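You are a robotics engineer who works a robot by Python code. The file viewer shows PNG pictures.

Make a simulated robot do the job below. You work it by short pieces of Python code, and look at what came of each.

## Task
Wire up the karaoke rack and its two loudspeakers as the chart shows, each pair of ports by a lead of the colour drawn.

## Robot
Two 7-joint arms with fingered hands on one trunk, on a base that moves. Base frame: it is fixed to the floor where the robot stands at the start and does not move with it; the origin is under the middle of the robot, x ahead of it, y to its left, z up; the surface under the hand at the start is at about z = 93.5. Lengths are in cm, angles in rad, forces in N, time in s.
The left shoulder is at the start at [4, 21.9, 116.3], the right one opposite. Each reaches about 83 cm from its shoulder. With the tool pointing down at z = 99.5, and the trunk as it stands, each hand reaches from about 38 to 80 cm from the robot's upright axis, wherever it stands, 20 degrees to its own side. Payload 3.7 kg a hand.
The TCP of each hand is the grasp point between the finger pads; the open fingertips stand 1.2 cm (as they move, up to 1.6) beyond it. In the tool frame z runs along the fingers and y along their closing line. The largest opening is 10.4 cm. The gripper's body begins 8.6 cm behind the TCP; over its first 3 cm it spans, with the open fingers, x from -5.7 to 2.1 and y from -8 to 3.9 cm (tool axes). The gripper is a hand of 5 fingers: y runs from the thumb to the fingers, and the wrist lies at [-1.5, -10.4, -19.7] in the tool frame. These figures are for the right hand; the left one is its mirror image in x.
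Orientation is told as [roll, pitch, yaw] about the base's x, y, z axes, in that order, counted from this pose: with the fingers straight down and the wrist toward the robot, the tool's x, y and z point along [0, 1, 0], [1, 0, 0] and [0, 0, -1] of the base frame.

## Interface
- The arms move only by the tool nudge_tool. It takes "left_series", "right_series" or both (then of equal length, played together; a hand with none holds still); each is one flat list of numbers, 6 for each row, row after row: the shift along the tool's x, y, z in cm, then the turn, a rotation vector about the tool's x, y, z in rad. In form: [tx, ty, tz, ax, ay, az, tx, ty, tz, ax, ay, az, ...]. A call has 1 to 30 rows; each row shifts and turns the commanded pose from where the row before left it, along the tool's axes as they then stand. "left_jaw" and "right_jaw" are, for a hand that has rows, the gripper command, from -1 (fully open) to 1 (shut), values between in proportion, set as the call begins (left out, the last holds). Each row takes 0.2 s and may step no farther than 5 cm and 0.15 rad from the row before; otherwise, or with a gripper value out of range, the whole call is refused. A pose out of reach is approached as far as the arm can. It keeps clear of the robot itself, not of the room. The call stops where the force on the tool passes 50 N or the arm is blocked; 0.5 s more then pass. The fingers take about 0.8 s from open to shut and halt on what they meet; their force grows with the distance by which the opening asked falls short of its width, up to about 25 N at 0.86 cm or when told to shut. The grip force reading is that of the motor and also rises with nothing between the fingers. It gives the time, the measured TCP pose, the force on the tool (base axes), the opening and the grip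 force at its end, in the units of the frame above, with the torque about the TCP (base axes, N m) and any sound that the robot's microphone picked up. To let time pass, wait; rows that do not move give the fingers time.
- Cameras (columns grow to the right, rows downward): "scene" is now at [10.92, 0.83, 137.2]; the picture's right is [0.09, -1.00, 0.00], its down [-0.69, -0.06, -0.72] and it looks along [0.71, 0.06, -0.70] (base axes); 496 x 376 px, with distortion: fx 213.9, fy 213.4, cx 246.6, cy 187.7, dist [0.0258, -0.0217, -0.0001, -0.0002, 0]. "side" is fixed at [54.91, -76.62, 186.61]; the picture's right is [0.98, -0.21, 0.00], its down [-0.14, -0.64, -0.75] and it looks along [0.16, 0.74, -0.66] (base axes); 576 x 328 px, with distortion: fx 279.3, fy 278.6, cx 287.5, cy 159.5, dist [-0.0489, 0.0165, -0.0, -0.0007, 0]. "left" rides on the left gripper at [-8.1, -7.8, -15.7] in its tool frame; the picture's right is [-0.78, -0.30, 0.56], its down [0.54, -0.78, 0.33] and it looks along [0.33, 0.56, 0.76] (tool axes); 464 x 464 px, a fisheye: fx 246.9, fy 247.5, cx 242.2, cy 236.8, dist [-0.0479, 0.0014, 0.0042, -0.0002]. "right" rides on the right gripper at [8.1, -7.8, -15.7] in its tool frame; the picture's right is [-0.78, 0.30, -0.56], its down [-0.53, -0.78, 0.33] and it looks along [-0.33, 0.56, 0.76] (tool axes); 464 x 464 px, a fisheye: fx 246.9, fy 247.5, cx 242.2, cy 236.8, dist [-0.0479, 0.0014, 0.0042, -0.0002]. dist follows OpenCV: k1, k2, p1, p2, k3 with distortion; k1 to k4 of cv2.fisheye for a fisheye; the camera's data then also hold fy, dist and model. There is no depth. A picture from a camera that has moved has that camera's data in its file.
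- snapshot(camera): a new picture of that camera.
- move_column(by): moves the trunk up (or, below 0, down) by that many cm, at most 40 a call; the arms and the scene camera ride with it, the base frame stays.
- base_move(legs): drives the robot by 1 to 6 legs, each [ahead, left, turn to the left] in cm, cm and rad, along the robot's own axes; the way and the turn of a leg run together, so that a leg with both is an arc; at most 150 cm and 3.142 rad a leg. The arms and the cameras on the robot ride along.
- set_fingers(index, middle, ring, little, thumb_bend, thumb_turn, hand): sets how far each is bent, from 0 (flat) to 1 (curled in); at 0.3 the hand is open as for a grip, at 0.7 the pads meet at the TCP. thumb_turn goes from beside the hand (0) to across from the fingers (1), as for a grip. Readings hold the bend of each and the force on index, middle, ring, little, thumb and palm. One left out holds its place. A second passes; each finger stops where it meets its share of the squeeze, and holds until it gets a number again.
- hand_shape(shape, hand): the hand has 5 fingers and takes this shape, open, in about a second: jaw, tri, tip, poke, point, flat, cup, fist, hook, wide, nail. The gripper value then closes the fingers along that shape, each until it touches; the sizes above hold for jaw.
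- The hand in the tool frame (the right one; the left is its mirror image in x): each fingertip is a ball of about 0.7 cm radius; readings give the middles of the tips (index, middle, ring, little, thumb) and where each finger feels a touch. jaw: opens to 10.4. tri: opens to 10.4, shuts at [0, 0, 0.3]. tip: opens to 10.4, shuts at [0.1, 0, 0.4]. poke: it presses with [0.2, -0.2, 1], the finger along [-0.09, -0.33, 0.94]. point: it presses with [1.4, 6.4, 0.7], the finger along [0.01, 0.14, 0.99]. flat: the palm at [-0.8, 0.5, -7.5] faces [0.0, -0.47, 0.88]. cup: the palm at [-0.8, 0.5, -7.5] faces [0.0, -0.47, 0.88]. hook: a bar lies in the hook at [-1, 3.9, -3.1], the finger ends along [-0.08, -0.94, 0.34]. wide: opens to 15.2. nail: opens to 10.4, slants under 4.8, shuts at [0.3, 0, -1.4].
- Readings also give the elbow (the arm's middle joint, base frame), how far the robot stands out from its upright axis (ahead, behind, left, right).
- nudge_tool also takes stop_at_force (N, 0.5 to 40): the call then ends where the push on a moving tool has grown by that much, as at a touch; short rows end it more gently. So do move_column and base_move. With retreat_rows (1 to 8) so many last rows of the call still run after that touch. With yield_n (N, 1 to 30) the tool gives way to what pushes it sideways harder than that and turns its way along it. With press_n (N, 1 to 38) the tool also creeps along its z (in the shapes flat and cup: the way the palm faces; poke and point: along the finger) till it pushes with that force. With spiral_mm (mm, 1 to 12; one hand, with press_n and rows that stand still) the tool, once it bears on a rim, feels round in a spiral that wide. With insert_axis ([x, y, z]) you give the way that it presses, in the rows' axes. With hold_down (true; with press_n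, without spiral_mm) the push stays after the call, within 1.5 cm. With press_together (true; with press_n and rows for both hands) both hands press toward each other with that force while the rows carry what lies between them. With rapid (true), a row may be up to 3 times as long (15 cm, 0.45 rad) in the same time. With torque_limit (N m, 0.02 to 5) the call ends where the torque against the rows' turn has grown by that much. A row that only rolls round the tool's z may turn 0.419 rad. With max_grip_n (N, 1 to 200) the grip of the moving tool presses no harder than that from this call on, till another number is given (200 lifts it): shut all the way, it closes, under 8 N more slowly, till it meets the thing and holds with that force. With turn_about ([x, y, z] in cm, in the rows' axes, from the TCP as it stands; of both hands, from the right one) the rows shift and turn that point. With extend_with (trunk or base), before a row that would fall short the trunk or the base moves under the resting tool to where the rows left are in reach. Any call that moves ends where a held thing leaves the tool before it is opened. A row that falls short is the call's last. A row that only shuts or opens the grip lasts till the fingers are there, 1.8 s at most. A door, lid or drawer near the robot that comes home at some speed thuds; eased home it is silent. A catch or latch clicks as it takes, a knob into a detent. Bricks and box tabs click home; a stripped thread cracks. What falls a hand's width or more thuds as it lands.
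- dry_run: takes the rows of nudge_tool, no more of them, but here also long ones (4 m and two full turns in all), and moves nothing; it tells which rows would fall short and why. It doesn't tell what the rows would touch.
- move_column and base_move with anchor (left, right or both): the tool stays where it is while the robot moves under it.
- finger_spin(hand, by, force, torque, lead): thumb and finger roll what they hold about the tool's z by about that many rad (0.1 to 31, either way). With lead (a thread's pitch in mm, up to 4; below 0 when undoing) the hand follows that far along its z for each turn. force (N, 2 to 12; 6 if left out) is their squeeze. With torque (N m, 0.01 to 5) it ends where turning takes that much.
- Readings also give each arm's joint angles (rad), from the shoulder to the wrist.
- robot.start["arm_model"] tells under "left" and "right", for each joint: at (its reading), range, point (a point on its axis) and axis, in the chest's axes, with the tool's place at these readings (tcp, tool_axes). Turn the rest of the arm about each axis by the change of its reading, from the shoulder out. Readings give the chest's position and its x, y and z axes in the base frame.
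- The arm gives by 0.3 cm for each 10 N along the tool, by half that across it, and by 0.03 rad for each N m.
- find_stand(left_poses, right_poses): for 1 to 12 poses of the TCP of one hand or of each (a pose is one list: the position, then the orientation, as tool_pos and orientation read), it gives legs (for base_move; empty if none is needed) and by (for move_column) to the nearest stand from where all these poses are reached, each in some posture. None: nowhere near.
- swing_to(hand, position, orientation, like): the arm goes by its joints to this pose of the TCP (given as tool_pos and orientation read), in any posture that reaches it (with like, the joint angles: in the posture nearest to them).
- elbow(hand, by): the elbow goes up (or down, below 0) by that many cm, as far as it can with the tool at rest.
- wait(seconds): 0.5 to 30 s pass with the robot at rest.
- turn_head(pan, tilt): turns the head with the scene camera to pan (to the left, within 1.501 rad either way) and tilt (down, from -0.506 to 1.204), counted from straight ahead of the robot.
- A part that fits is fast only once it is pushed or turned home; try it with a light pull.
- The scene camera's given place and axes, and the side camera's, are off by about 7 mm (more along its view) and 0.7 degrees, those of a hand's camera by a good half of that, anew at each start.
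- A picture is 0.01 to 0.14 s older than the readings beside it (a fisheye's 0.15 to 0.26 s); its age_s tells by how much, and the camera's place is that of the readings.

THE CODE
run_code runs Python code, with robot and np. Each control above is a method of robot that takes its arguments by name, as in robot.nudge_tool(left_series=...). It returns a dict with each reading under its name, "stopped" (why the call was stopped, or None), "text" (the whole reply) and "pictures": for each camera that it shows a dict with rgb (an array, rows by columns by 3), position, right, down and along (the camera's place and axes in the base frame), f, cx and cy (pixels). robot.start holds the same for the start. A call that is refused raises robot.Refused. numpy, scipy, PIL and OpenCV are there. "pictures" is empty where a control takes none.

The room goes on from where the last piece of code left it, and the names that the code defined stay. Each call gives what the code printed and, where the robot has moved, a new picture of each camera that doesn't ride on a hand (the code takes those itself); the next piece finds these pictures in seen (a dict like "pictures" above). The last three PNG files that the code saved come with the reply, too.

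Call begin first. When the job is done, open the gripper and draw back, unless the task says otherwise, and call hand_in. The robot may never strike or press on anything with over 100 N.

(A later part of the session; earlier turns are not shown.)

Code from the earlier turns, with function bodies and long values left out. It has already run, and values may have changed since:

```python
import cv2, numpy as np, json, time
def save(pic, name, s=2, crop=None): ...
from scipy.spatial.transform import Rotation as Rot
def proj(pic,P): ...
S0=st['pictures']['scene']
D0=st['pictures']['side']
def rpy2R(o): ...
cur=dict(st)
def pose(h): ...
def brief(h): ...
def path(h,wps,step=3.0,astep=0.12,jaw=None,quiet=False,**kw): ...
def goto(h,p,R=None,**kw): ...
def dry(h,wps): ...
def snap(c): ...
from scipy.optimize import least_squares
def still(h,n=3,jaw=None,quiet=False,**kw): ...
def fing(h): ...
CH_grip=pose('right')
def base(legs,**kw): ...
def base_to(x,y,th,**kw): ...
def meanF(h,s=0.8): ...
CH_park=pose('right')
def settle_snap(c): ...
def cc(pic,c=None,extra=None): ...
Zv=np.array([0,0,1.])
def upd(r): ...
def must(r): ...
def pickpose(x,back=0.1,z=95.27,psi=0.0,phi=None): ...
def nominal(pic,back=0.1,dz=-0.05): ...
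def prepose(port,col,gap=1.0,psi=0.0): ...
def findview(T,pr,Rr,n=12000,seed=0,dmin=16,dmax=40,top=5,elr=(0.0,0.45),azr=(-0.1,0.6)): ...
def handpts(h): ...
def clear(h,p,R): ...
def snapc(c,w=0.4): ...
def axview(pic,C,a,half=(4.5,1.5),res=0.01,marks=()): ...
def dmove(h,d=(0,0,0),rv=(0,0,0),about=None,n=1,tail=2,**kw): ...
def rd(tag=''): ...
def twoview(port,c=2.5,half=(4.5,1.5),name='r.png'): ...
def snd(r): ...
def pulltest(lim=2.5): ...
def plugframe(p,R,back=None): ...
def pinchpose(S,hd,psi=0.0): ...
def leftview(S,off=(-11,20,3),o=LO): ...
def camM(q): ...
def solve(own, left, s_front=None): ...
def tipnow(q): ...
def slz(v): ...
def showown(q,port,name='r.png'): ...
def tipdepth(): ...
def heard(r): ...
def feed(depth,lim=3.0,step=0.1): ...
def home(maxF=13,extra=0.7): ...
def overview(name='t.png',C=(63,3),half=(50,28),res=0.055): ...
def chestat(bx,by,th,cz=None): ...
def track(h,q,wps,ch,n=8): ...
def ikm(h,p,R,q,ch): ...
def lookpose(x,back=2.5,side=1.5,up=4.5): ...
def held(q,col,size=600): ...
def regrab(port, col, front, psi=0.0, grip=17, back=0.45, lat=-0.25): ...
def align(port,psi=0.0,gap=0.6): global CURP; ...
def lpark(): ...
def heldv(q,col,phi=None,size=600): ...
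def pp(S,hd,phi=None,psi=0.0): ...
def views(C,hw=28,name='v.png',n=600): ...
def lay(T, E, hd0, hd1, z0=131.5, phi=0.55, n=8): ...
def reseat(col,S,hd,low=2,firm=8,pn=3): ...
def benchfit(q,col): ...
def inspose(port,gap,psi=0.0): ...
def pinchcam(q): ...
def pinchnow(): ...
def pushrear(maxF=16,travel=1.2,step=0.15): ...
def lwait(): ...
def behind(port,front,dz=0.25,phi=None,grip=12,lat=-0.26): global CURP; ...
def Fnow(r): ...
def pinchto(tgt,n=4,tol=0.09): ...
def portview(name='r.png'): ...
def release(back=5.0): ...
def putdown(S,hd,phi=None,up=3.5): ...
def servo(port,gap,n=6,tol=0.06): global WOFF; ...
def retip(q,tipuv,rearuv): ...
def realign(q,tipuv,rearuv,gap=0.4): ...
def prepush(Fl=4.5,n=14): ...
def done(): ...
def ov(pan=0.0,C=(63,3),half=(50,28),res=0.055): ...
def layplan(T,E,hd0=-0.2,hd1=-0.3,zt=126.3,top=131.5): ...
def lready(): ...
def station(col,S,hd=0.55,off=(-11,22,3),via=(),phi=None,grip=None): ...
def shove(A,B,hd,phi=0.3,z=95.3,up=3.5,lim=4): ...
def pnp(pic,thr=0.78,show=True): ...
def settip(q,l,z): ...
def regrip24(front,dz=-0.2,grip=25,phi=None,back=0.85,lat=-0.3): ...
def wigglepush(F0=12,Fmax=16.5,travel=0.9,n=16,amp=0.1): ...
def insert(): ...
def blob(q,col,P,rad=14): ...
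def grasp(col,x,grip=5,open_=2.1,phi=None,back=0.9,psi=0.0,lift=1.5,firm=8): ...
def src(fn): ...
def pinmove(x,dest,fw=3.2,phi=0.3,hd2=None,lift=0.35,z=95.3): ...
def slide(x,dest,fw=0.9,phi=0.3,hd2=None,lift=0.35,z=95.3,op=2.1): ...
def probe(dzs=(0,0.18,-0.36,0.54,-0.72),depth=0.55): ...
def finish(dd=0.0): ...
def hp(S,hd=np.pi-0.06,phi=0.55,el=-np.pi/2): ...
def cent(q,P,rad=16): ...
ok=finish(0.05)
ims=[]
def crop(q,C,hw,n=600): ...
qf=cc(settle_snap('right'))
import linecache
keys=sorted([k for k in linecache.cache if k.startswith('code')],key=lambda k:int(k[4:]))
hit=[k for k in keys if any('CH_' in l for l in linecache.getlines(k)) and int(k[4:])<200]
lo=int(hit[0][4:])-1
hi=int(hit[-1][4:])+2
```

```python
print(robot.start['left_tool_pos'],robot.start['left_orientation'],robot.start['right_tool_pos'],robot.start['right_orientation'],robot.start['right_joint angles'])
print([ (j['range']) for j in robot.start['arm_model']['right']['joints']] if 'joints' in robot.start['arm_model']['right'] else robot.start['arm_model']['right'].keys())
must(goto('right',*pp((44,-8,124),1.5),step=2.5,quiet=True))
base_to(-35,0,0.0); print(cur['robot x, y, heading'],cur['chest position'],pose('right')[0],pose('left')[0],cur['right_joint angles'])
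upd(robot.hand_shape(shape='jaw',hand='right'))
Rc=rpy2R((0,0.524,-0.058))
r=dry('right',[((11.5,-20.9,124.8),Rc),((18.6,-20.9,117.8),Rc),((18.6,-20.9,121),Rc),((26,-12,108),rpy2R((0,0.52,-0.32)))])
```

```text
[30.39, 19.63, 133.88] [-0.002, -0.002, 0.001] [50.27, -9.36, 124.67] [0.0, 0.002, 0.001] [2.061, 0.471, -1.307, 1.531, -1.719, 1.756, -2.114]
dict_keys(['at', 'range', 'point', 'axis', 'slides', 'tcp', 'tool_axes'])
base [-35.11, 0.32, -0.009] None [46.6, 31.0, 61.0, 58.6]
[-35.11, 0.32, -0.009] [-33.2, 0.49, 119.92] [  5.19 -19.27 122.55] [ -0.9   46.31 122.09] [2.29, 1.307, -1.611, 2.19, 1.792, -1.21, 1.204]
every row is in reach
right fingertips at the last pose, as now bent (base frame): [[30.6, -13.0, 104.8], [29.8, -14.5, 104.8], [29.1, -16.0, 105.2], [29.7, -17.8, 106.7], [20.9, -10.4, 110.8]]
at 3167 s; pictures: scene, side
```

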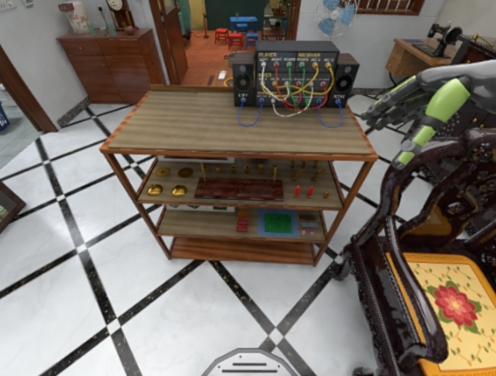

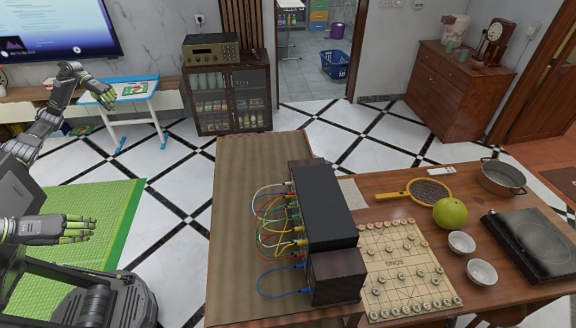

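```python
must(goto('right',(11.5,-20.9,126),Rc,step=2.5,jaw=-1))
lp=np.array([-35+30.4,19.6+8,133.9]); r=dry('left',[(lp,rpy2R((0,0,0)))])
if 'every row' in r['text']: must(goto('left',lp,rpy2R((0,0,0)),step=3))
print(cur['stands out'],cur['right_joint angles'])
must(base([[0,0,-1.0]])); upd(robot.turn_head(pan=-0.9,tilt=0.75)); c1=snap('scene')
must(base([[0,0,-1.0]])); upd(robot.turn_head(pan=0.0,tilt=0.8)); c2=snap('scene'); rr=snap('right')
save(np.hstack([c1['rgb'],c2['rgb']]),'s.png',1.8); brief('right')
```

```text
right p [ 11.19 -20.89 125.88] o [0.0, 0.524, -0.058] F [0.7, -0.2, 0.9] w 10.2 g 0.0 el [-11.58, -39.07, 137.0] stop None
every row is in reach
left fingertips at the last pose, as now bent (base frame): [[-3.1, 27.5, 133.4], [-5.0, 28.4, 138.5], [-5.3, 30.0, 139.3], [-5.4, 31.1, 140.0], [-6.2, 27.5, 133.5]]
left p [ -4.46  27.31 133.8 ] o [0.005, 0.0, -0.006] F [0.6, -0.1, -0.2] w 1.52 g 0.0 el [-23.07, 49.5, 133.79] stop None
[55.3, 30.9, 56.4, 46.6] [2.286, 0.648, -1.737, 1.346, 1.977, -1.857, 0.764]
base [-35.23, 0.36, -1.02] None [55.3, 31.4, 56.8, 45.5]
base [-34.7, 0.47, -2.014] None [54.7, 32.4, 56.5, 44.8]
right p [-73.79 -32.28 125.77] o [-0.001, 0.525, -2.063] F [-0.3, -0.4, 0.2] w 10.2 g 0.0 el [-81.12, -5.89, 136.23] stop None
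at 3182 s; pictures: scene, side, s.png
```

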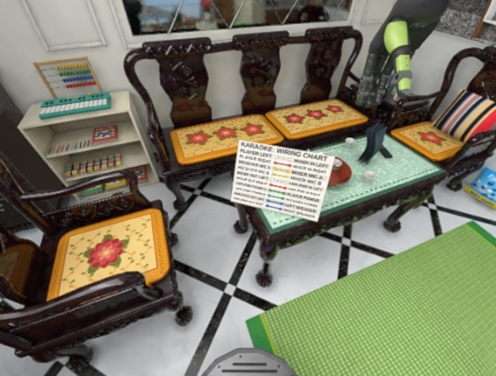

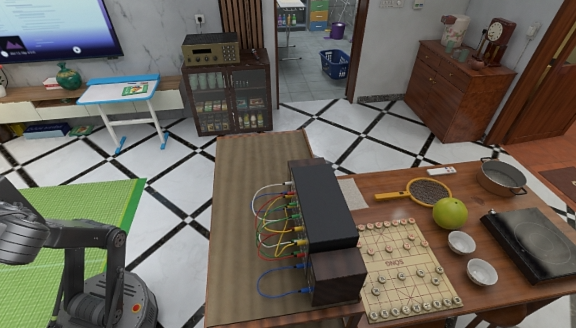

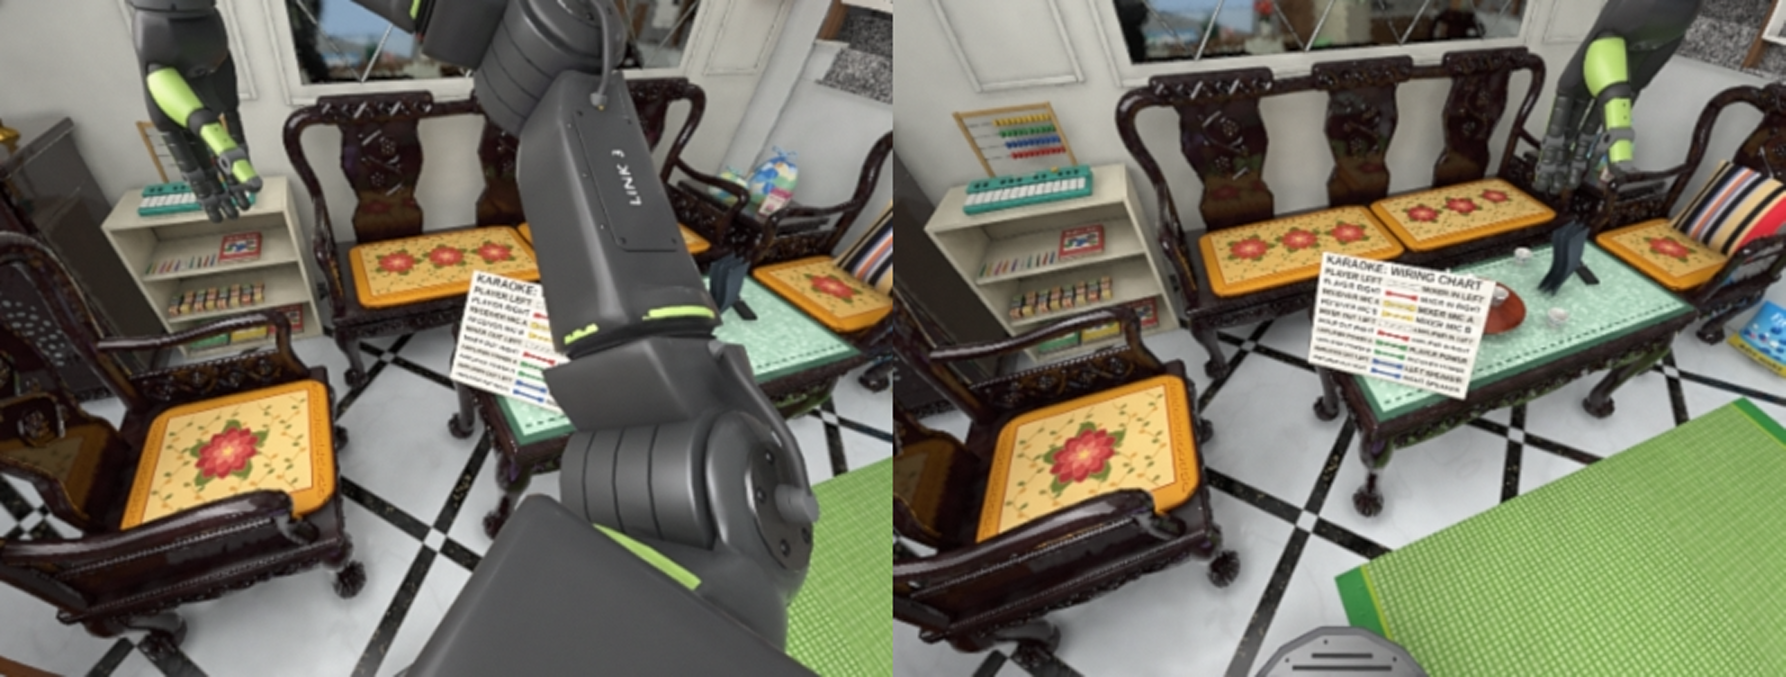

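```python
must(base_to(-53,-16.6,-1.9)); print(cur['robot x, y, heading'])
c3=cc(snap('scene')); l2=cc(snap('left')); rr2=cc(snap('right'))
r=upd(robot.move_column(by=-22)); print(r['stopped'],cur['chest position'],cur['stands out']); brief('right'); brief('left')
upd(robot.turn_head(pan=-0.15,tilt=0.7))
c4=cc(snap('scene')); l4=cc(snap('left')); rr4=cc(snap('right'))
TL,BL_,BR=np.array([-70.9,-85.7,87.3]),np.array([-60.8,-74.8,61.5]),np.array([-92.2,-46.7,60.6]); TR=TL+BR-BL_; TR[2]=87.2
def mark(q,Ps,k=2):
    im=cv2.resize(q['rgb'],None,fx=k,fy=k,interpolation=cv2.INTER_CUBIC).copy()
    for P in Ps:
        u,v=proj(q,np.array(P,float)); cv2.drawMarker(im,(int(round((u+.5)*k-.5)),int(round((v+.5)*k-.5))),(255,0,255),cv2.MARKER_CROSS,12,1)
    return im
save(mark(c4,[TL,BL_,BR,TR],3),'s.png',1); save(np.hstack([mark(l4,[TL,BL_,BR,TR]),mark(rr4,[TL,BL_,BR,TR])]),'l.png',1)
```

```text
base [-53.57, -16.54, -1.907] None [55.1, 31.9, 57.3, 44.7]
[-53.57, -16.54, -1.907]
None [-51.97, -17.23, 98.02] [54.9, 43.1, 57.0, 44.9]
right p [-88.25 -53.8  103.96] o [0.001, 0.523, -1.946] F [-0.7, 0.4, 0.4] w 10.2 g 0.1 el [-99.12, -26.92, 114.28] stop None
left p [-37.41 -54.06 111.79] o [0.0, 0.002, -1.89] F [0.4, 0.3, -0.2] w 1.52 g 0.1 el [-12.01, -44.77, 113.38] stop None
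at 3190 s; pictures: scene, side, s.png, l.png
```

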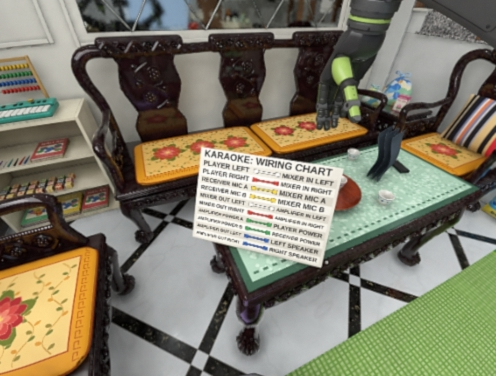

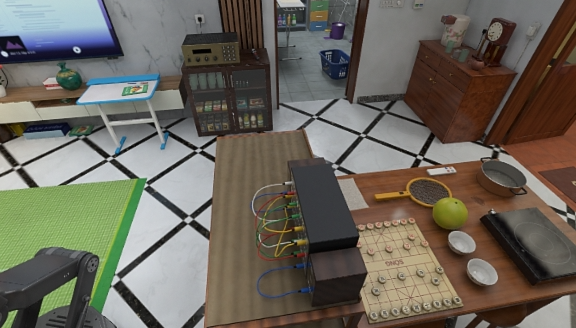

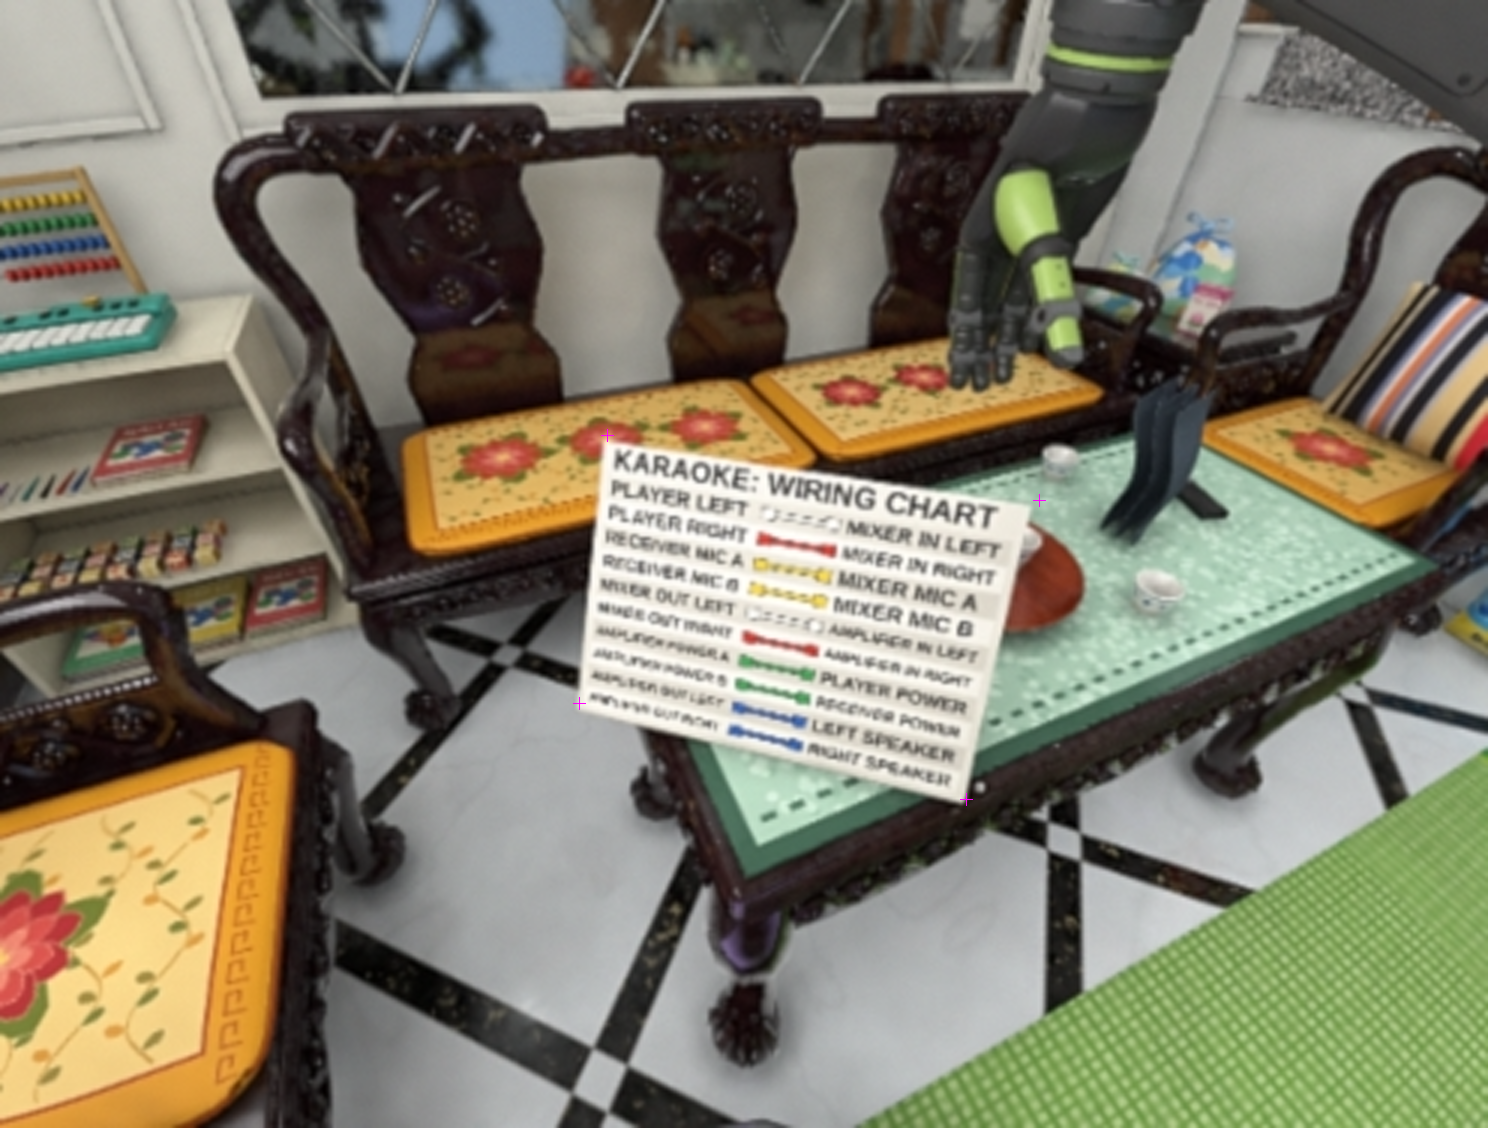

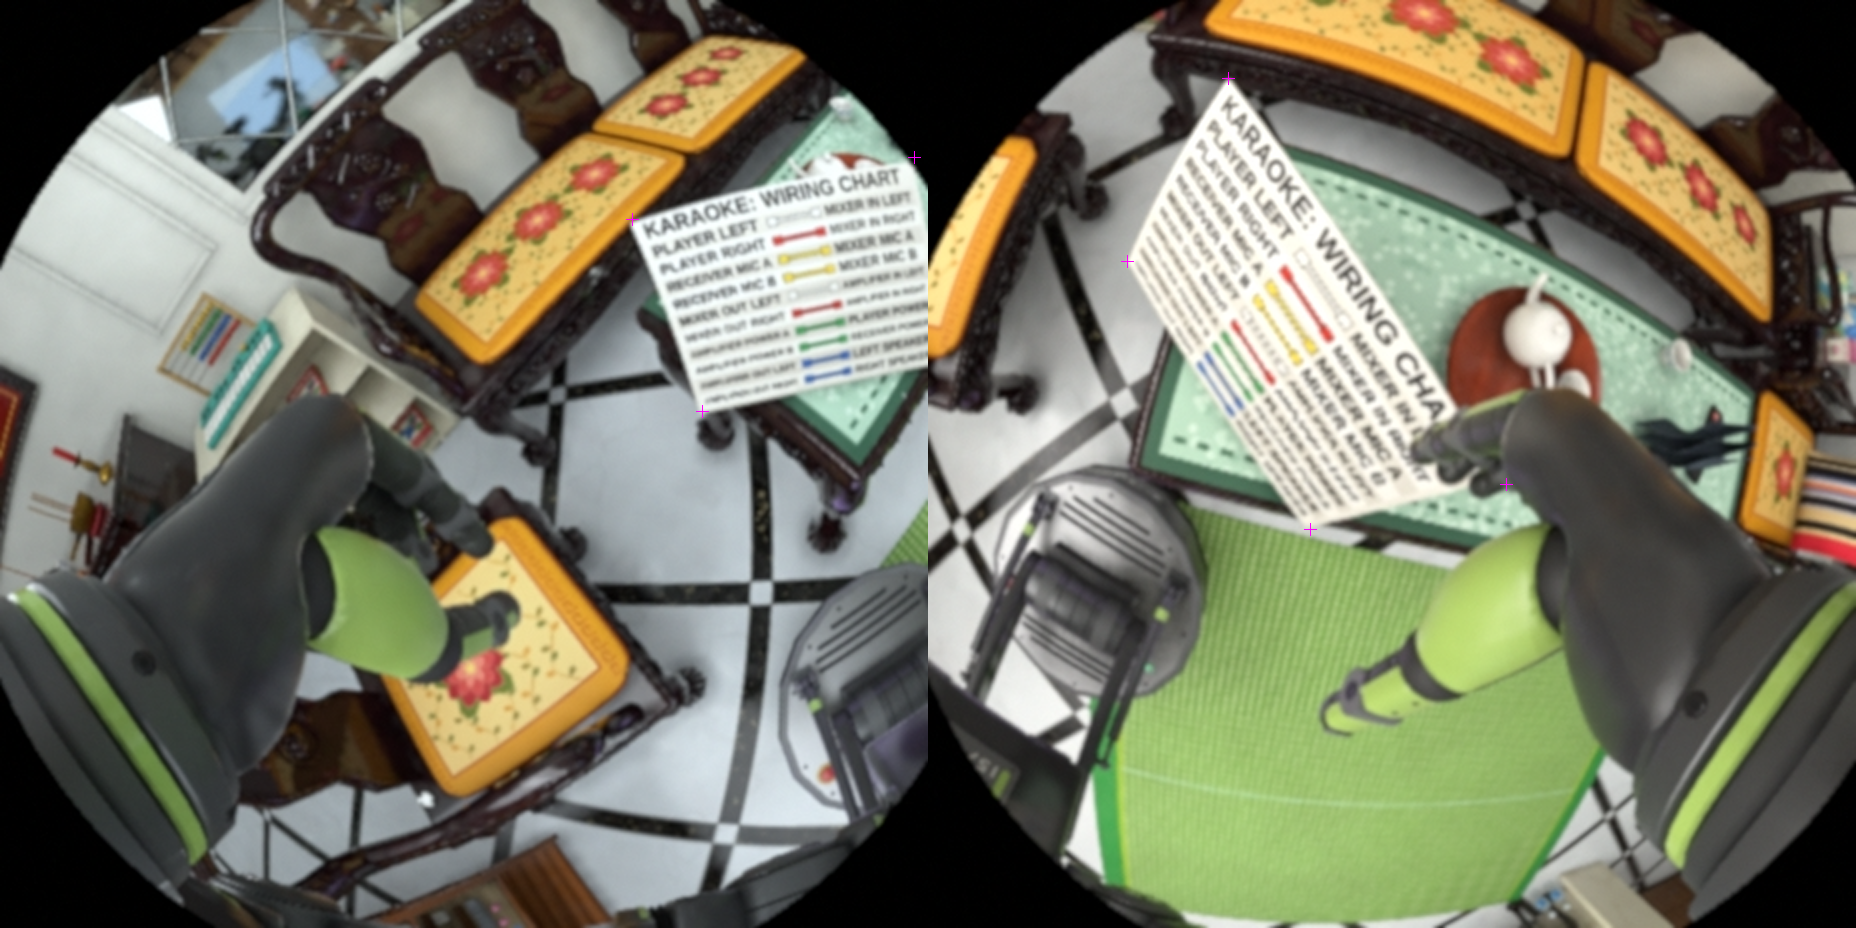

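```python
def pxk(u,v,k): return (u+.5)/k-.5,(v+.5)/k-.5
def corners(e):
    x,y,z,yaw,W,Hh,t=e; f=np.array([np.cos(yaw),np.sin(yaw),0]); l=np.array([-np.sin(yaw),np.cos(yaw),0]); dn=-np.sin(t)*f-np.cos(t)*Zv; M=np.array([x,y,z])
    return dict(TL=M+l*W/2,TR=M-l*W/2,BL=M+l*W/2+dn*Hh,BR=M-l*W/2+dn*Hh)
def fitchart(obs,e0,fix=True):
    def f(e):
        C=corners(e); r=[proj(q,C[n])-np.array(pxk(u,v,k)) for q,k,n,u,v in obs]
        return np.r_[np.ravel(r),(e[4:]-np.array([41,30.4,0.524]))/np.array([.5,.5,.01])]
    s=least_squares(f,e0); print('chart',np.round(s.x,3).tolist(),'res',np.round(s.fun[:-3],1).tolist()); return s.x
obs=[(c4,3,'TL',604,443),(c4,3,'TR',1029,507),(c4,3,'BL',578,708),(c4,3,'BR',964,802),(l4,2,'TL',631,220),(l4,2,'TR',912,161),(l4,2,'BL',703,412),(rr4,2,'TL',1229-928,81),(rr4,2,'BL',1128-928,262),(rr4,2,'BR',1310-928,527)]
Ec=fitchart(obs,[-86,-71,87,-2.25,41,30.4,0.524])
S0c,D0c=cc(dict(S0,cam='scene')),cc(dict(D0,cam='side'))
E0=fitchart([(S0c,2.4,'TL',667,218),(S0c,2.4,'BL',635,537),(S0c,2.4,'BR',1089,593),(D0c,2.6,'TR',672,706),(D0c,2.6,'BL',570,545),(D0c,2.6,'BR',557,832)],[55.3,-21.2,121,-0.06,41,30.4,0.524])
def gripof(e,d=3.66,n=0.0):
    R=rpy2R((0,0.524,e[3])); return np.array(e[:3])+R[:,2]*d+R[:,1]*n,R
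print(gripof(E0)[0],CH_grip[0],gripof(Ec)[0],CH_park[0])
pg,Rg=gripof(Ec)
r=dry('right',[(pg+[0,0,12],Rg),(pg-Rg[:,2]*7,Rg),(pg,Rg)])
```

```text
chart [-86.427, -72.033, 86.538, -2.305, 41.926, 30.062, 0.523] res [0.9, -0.8, 0.5, -0.9, 0.6, -0.0, -0.4, -0.7, 0.6, 1.4, -0.3, 0.0, -0.4, 0.5, -0.0, -0.2, 0.4, 0.3, -1.0, 0.0]
chart [55.77, -21.627, 121.016, -0.057, 41.825, 30.029, 0.532] res [0.0, -0.7, -0.3, -0.5, -0.8, -0.6, -0.6, 0.5, -1.0, 2.4, -0.3, -0.3]
[ 53.94 -21.52 117.85] [ 53.57 -20.92 117.76] [-85.2  -70.67  83.37] [-84.13 -70.2   84.02]
right hand would fall short: row 2 (row 2: the arm is stretched; short by 7.1 cm and 0.0 rad; another posture of the arm reaches the last pose; with extend_with the robot looks for a place from which the rows are in reach)
right fingertips at the last pose, as now bent (base frame): [[-88.1, -74.8, 80.2], [-89.4, -73.7, 80.0], [-90.7, -72.8, 80.3], [-92.4, -72.3, 82.1], [-81.7, -66.8, 86.1]]
at 3190 s; pictures: scene, side
```

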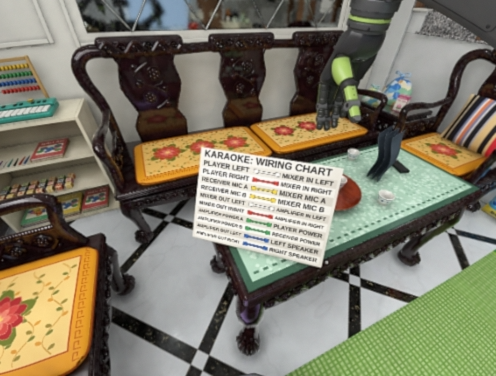

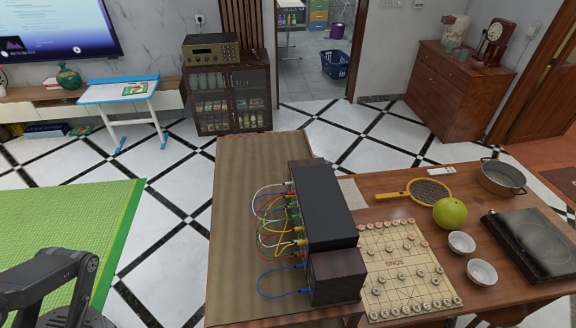

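```python
must(base([[0,0,0.3]],anchor='right')); brief('right'); brief('left')
r=dry('right',[(pg+[0,0,12],Rg),(pg-Rg[:,2]*7,Rg),(pg,Rg),(pg+[0,0,4],Rg)])
print(cur['right_joint angles'],robot.start['arm_model']['right']['range'])
```

```text
base [-53.52, -16.63, -1.597] None [46.1, 43.1, 57.0, 53.8]
right p [-88.05 -53.61 103.78] o [0.002, 0.519, -1.948] F [-0.4, 0.7, -0.3] w 10.2 g 0.1 el [-102.5, -30.97, 110.41] stop None
left p [-27.07 -47.44 111.74] o [0.0, 0.0, -1.587] F [1.0, 0.8, -1.1] w 1.52 g 0.0 el [-5.51, -30.76, 113.04] stop None
every row is in reach
right fingertips at the last pose, as now bent (base frame): [[-88.2, -74.8, 84.2], [-89.5, -73.7, 84.1], [-90.8, -72.9, 84.4], [-92.5, -72.3, 86.2], [-81.8, -66.9, 90.3]]
[2.395, 1.059, -1.777, 1.545, 1.887, -2.002, 0.857] [[-1.15192, 2.96706], [-0.40143, 2.56563], [-2.56563, 2.56563], [0.03491, 2.51327], [-2.86234, 2.86234], [-2.00713, 2.00713], [-3.00197, 3.00197]]
at 3193 s; pictures: scene, side
```

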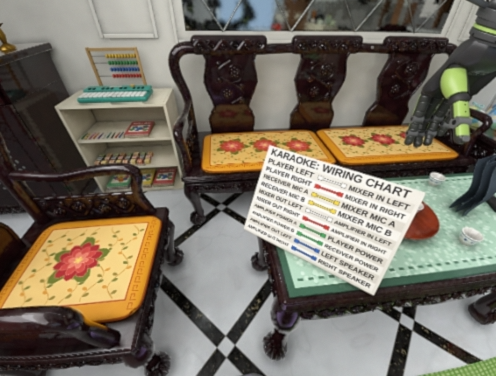

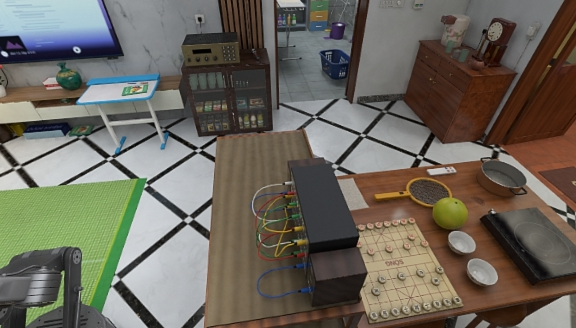

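```python
must(path('right',[(pg+[0,0,13],Rg),(pg-Rg[:,2]*7,Rg)],step=1.5,astep=0.06))
q1=cc(settle_snap('right')); C=corners(Ec)
must(goto('right',pg,Rg,step=0.7,stop_at_force=3)); 
q2=cc(settle_snap('right')); c5=cc(snap('scene'))
save(np.hstack([mark(q1,C.values()),mark(q2,list(C.values())+[pg,Ec[:3]])]),'l.png',1); save(mark(c5,list(C.values())+[pg],3),'s.png',1)
```

```text
right p [-87.76 -73.5   89.45] o [-0.005, 0.523, -2.302] F [0.1, 0.0, 0.2] w 10.2 g 0.0 el [-93.99, -43.99, 107.87] stop None
right p [-85.17 -70.6   83.35] o [0.003, 0.526, -2.302] F [0.8, 0.3, 0.1] w 10.2 g 0.1 el [-96.94, -41.99, 106.13] stop None
at 3202 s; pictures: scene, side, l.png, s.png
```

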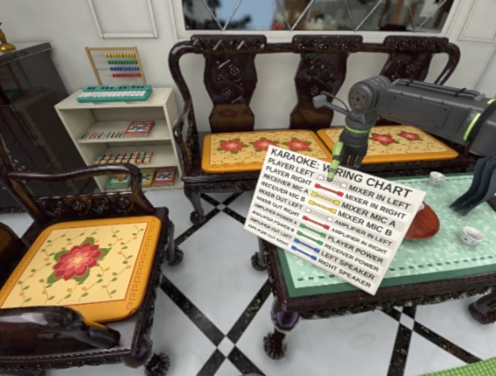

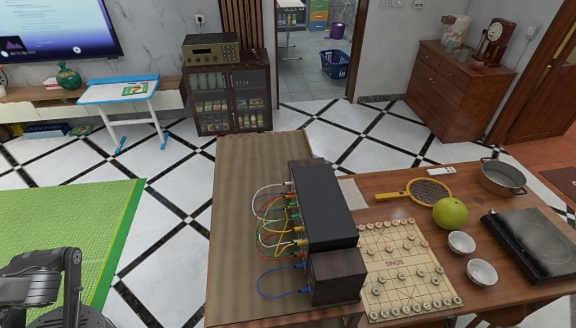

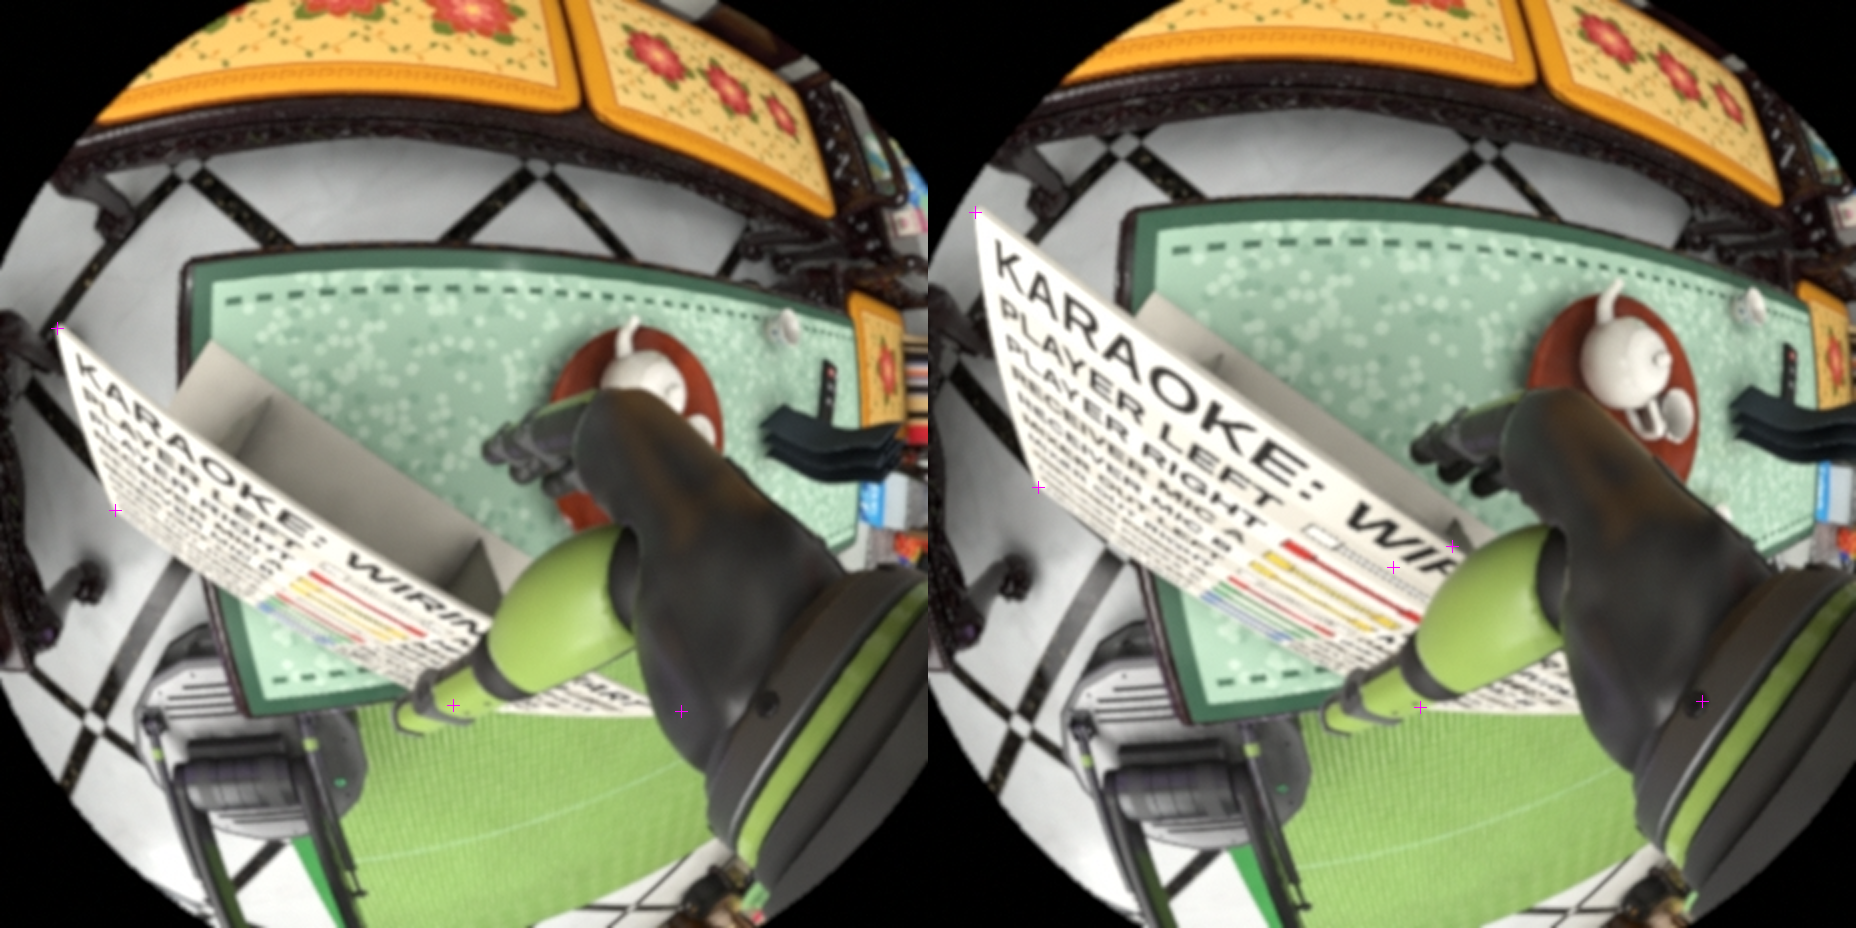

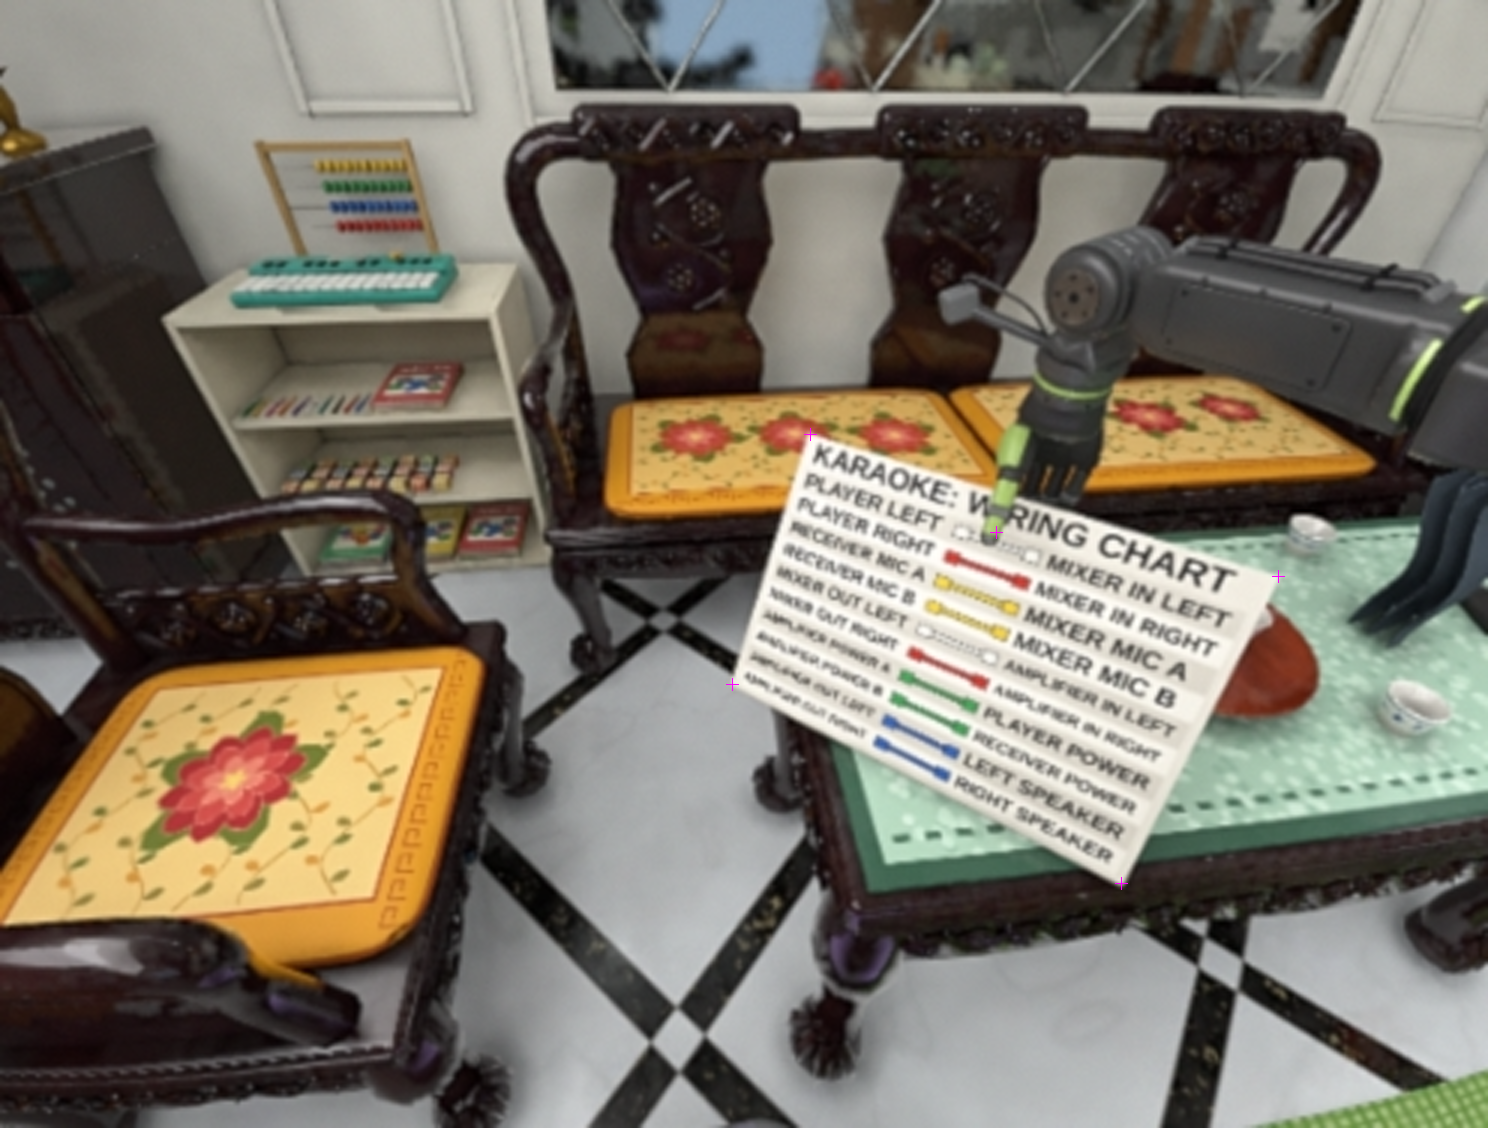

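```python
still('right',4,jaw=0.5); fing('right')
still('right',9,jaw=1,max_grip_n=6); fing('right')
still('right',4,jaw=1,max_grip_n=20); fing('right')
CH_grip2=pose('right'); p,R=CH_grip2
r=goto('right',p+[0,0,1.0],R,step=0.1,stop_at_force=8); print(meanF('right'))
must(goto('right',p+[0,0,4.0],R,step=0.4,jaw=1,max_grip_n=25)); print(meanF('right'),cur['right_torque']); fing('right')
q2=cc(settle_snap('right')); c5=cc(snap('scene'))
save(mark(q2,[c+Zv*4 for c in C.values()]),'l.png',1)
```

```text
right p [-85.17 -70.61  83.36] o [0.003, 0.526, -2.3] F [-0.2, -0.2, -0.9] w 2.63 g 0.1 el [-96.94, -41.99, 106.13] stop None
  ff [0.2, 0.1, 0.0, 0.0, 0.0, 0.0] tips [[0.58, 2.01, 0.42], [-1.13, 2.01, 0.4], [-2.71, 2.17, 0.01], [-4.18, 2.25, -1.26], [0.0, -2.07, 0.28]] bend [0.6, 0.6, 0.6, 0.6, 0.6, 1.0] T [-0.04, 0.01, -0.01]
right p [-85.15 -70.59  83.36] o [0.002, 0.526, -2.304] F [-0.9, -0.1, 0.1] w 0.02 g 6.0 el [-96.94, -41.81, 105.8] stop None
  ff [2.4, 0.5, 2.3, 1.0, 6.0, 0.1] tips [[0.58, 0.52, 0.46], [-1.06, 0.68, 0.32], [-2.66, 0.6, 0.05], [-4.25, 0.49, -1.2], [-0.03, -0.78, 0.25]] bend [0.7, 0.7, 0.7, 0.71, 0.7, 1.0] T [0.0, -0.04, 0.05]
right p [-85.12 -70.56  83.35] o [0.002, 0.526, -2.303] F [-0.1, 0.4, 0.2] w 0.01 g 19.4 el [-96.73, -42.29, 106.06] stop None
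  ff [9.4, 3.6, 3.7, 1.9, 19.1, 0.0] tips [[0.68, 0.61, 0.28], [-1.14, 0.61, 0.31], [-2.66, 0.6, 0.05], [-4.19, 0.53, -1.17], [-0.03, -0.61, 0.29]] bend [0.7, 0.7, 0.7, 0.71, 0.71, 1.0] T [-0.01, -0.07, 0.15]
right p [-85.2  -70.68  84.36] o [0.002, 0.524, -2.31] F [-0.7, 1.5, -2.7] w 0.02 g 20.6 el [-96.65, -41.83, 106.32] stop None
[ 0.26  0.2  -2.24]
right p [-84.93 -70.53  87.35] o [-0.002, 0.523, -2.302] F [-0.3, -1.3, -2.8] w 0.0 g 24.8 el [-96.16, -41.59, 107.85] stop None
[ 0.06  0.   -2.78] [-0.06, 0.04, 0.0]
  ff [16.2, 4.8, 2.3, 0.1, 22.4, 0.1] tips [[0.64, 0.59, 0.41], [-1.14, 0.61, 0.31], [-2.79, 0.44, -0.01], [-4.21, 0.39, -1.4], [0.05, -0.61, 0.31]] bend [0.7, 0.71, 0.71, 0.72, 0.71, 1.0] T [-0.06, 0.04, 0.0]
at 3214 s; pictures: scene, side, l.png
```

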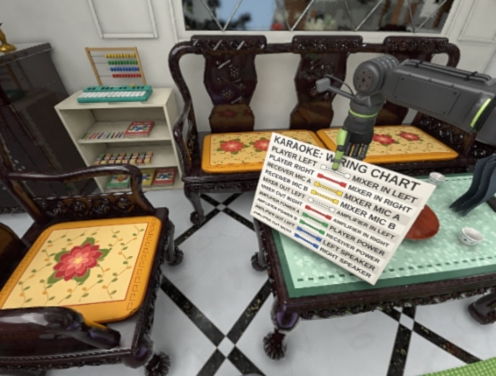

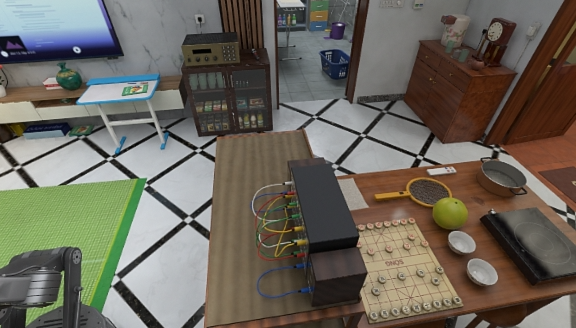

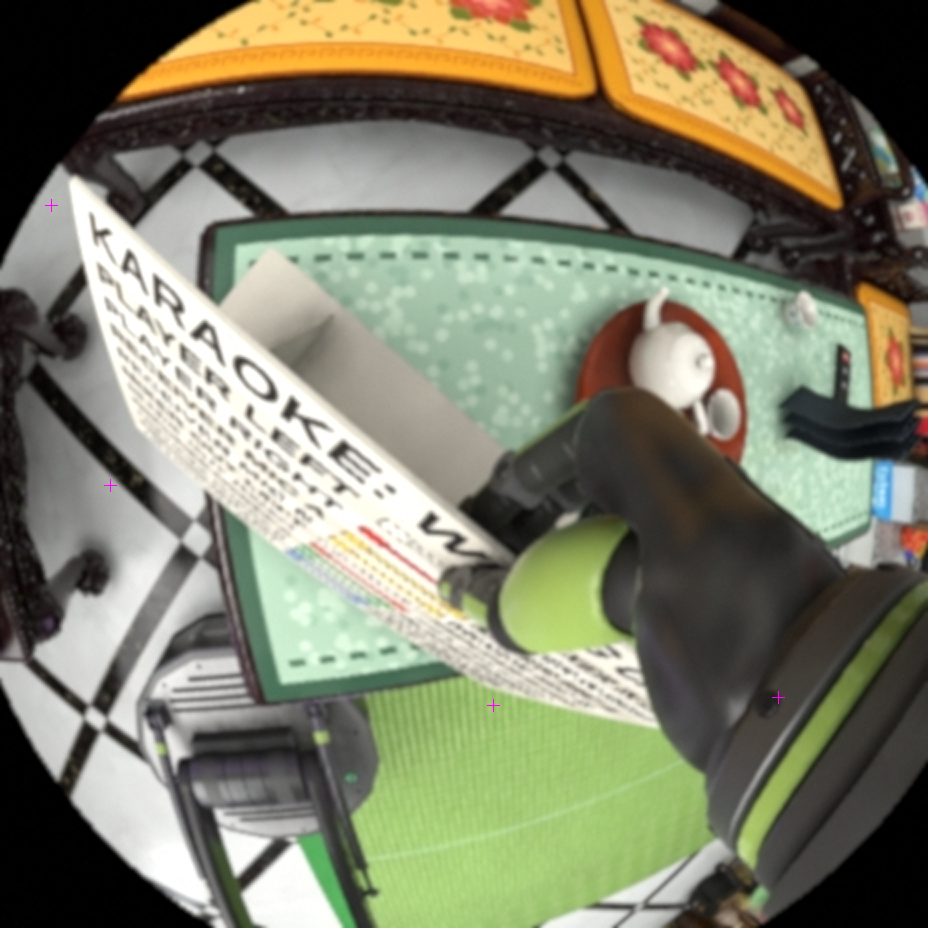

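```python
r=upd(robot.move_column(by=23)); print(r['stopped'],cur['chest position']); brief('right')
bx,by,th=cur['robot x, y, heading']; Rz=Rot.from_rotvec([0,0,th]).as_matrix()
pc=np.array([bx,by,0])+Rz@np.array([46.5,-20.9,126]); Rcc=rpy2R((0,0.524,th-0.058))
r=dry('right',[((pose('right')[0]+pc)/2,rpy2R((0,0.524,(th-0.058-2.305)/2))),(pc,Rcc)])
if 'every row' in r['text']:
    must(goto('right',pc,Rcc,step=0.8,astep=0.025)); fing('right')
    must(base_to(-35,0,th)); brief('right')
    c5=cc(snap('scene')); q2=cc(snap('right')); save(q2['rgb'],'l.png',2)
```

```text
None [-51.68, -16.95, 120.95]
right p [-85.09 -70.55 110.29] o [-0.002, 0.523, -2.302] F [-0.2, -0.3, -2.7] w 0.0 g 24.9 el [-96.78, -41.72, 131.08] stop None
every row is in reach
right fingertips at the last pose, as now bent (base frame): [[-75.1, -63.0, 125.4], [-76.8, -62.8, 125.6], [-78.5, -62.6, 125.9], [-80.0, -63.0, 127.0], [-75.6, -61.8, 126.2]]
right p [-75.8  -62.49 126.16] o [-0.003, 0.527, -1.66] F [-0.4, 0.3, -2.4] w 0.0 g 25.5 el [-94.4, -39.79, 137.19] stop None
  ff [16.2, 5.4, 1.5, 0.0, 22.1, 0.0] tips [[0.45, 0.65, 0.45], [-1.15, 0.68, 0.29], [-2.72, 0.42, 0.0], [-4.21, 0.43, -1.18], [-0.08, -0.58, 0.25]] bend [0.7, 0.71, 0.71, 0.72, 0.71, 1.0] T [-0.05, 0.04, -0.02]
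base [-35.09, 0.22, -1.598] None [54.4, 30.8, 57.5, 45.0]
right p [-56.94 -45.84 126.24] o [-0.004, 0.526, -1.653] F [0.7, -0.1, -3.1] w 0.0 g 25.1 el [-75.67, -23.42, 137.48] stop None
at 3227 s; pictures: scene, side, l.png
```

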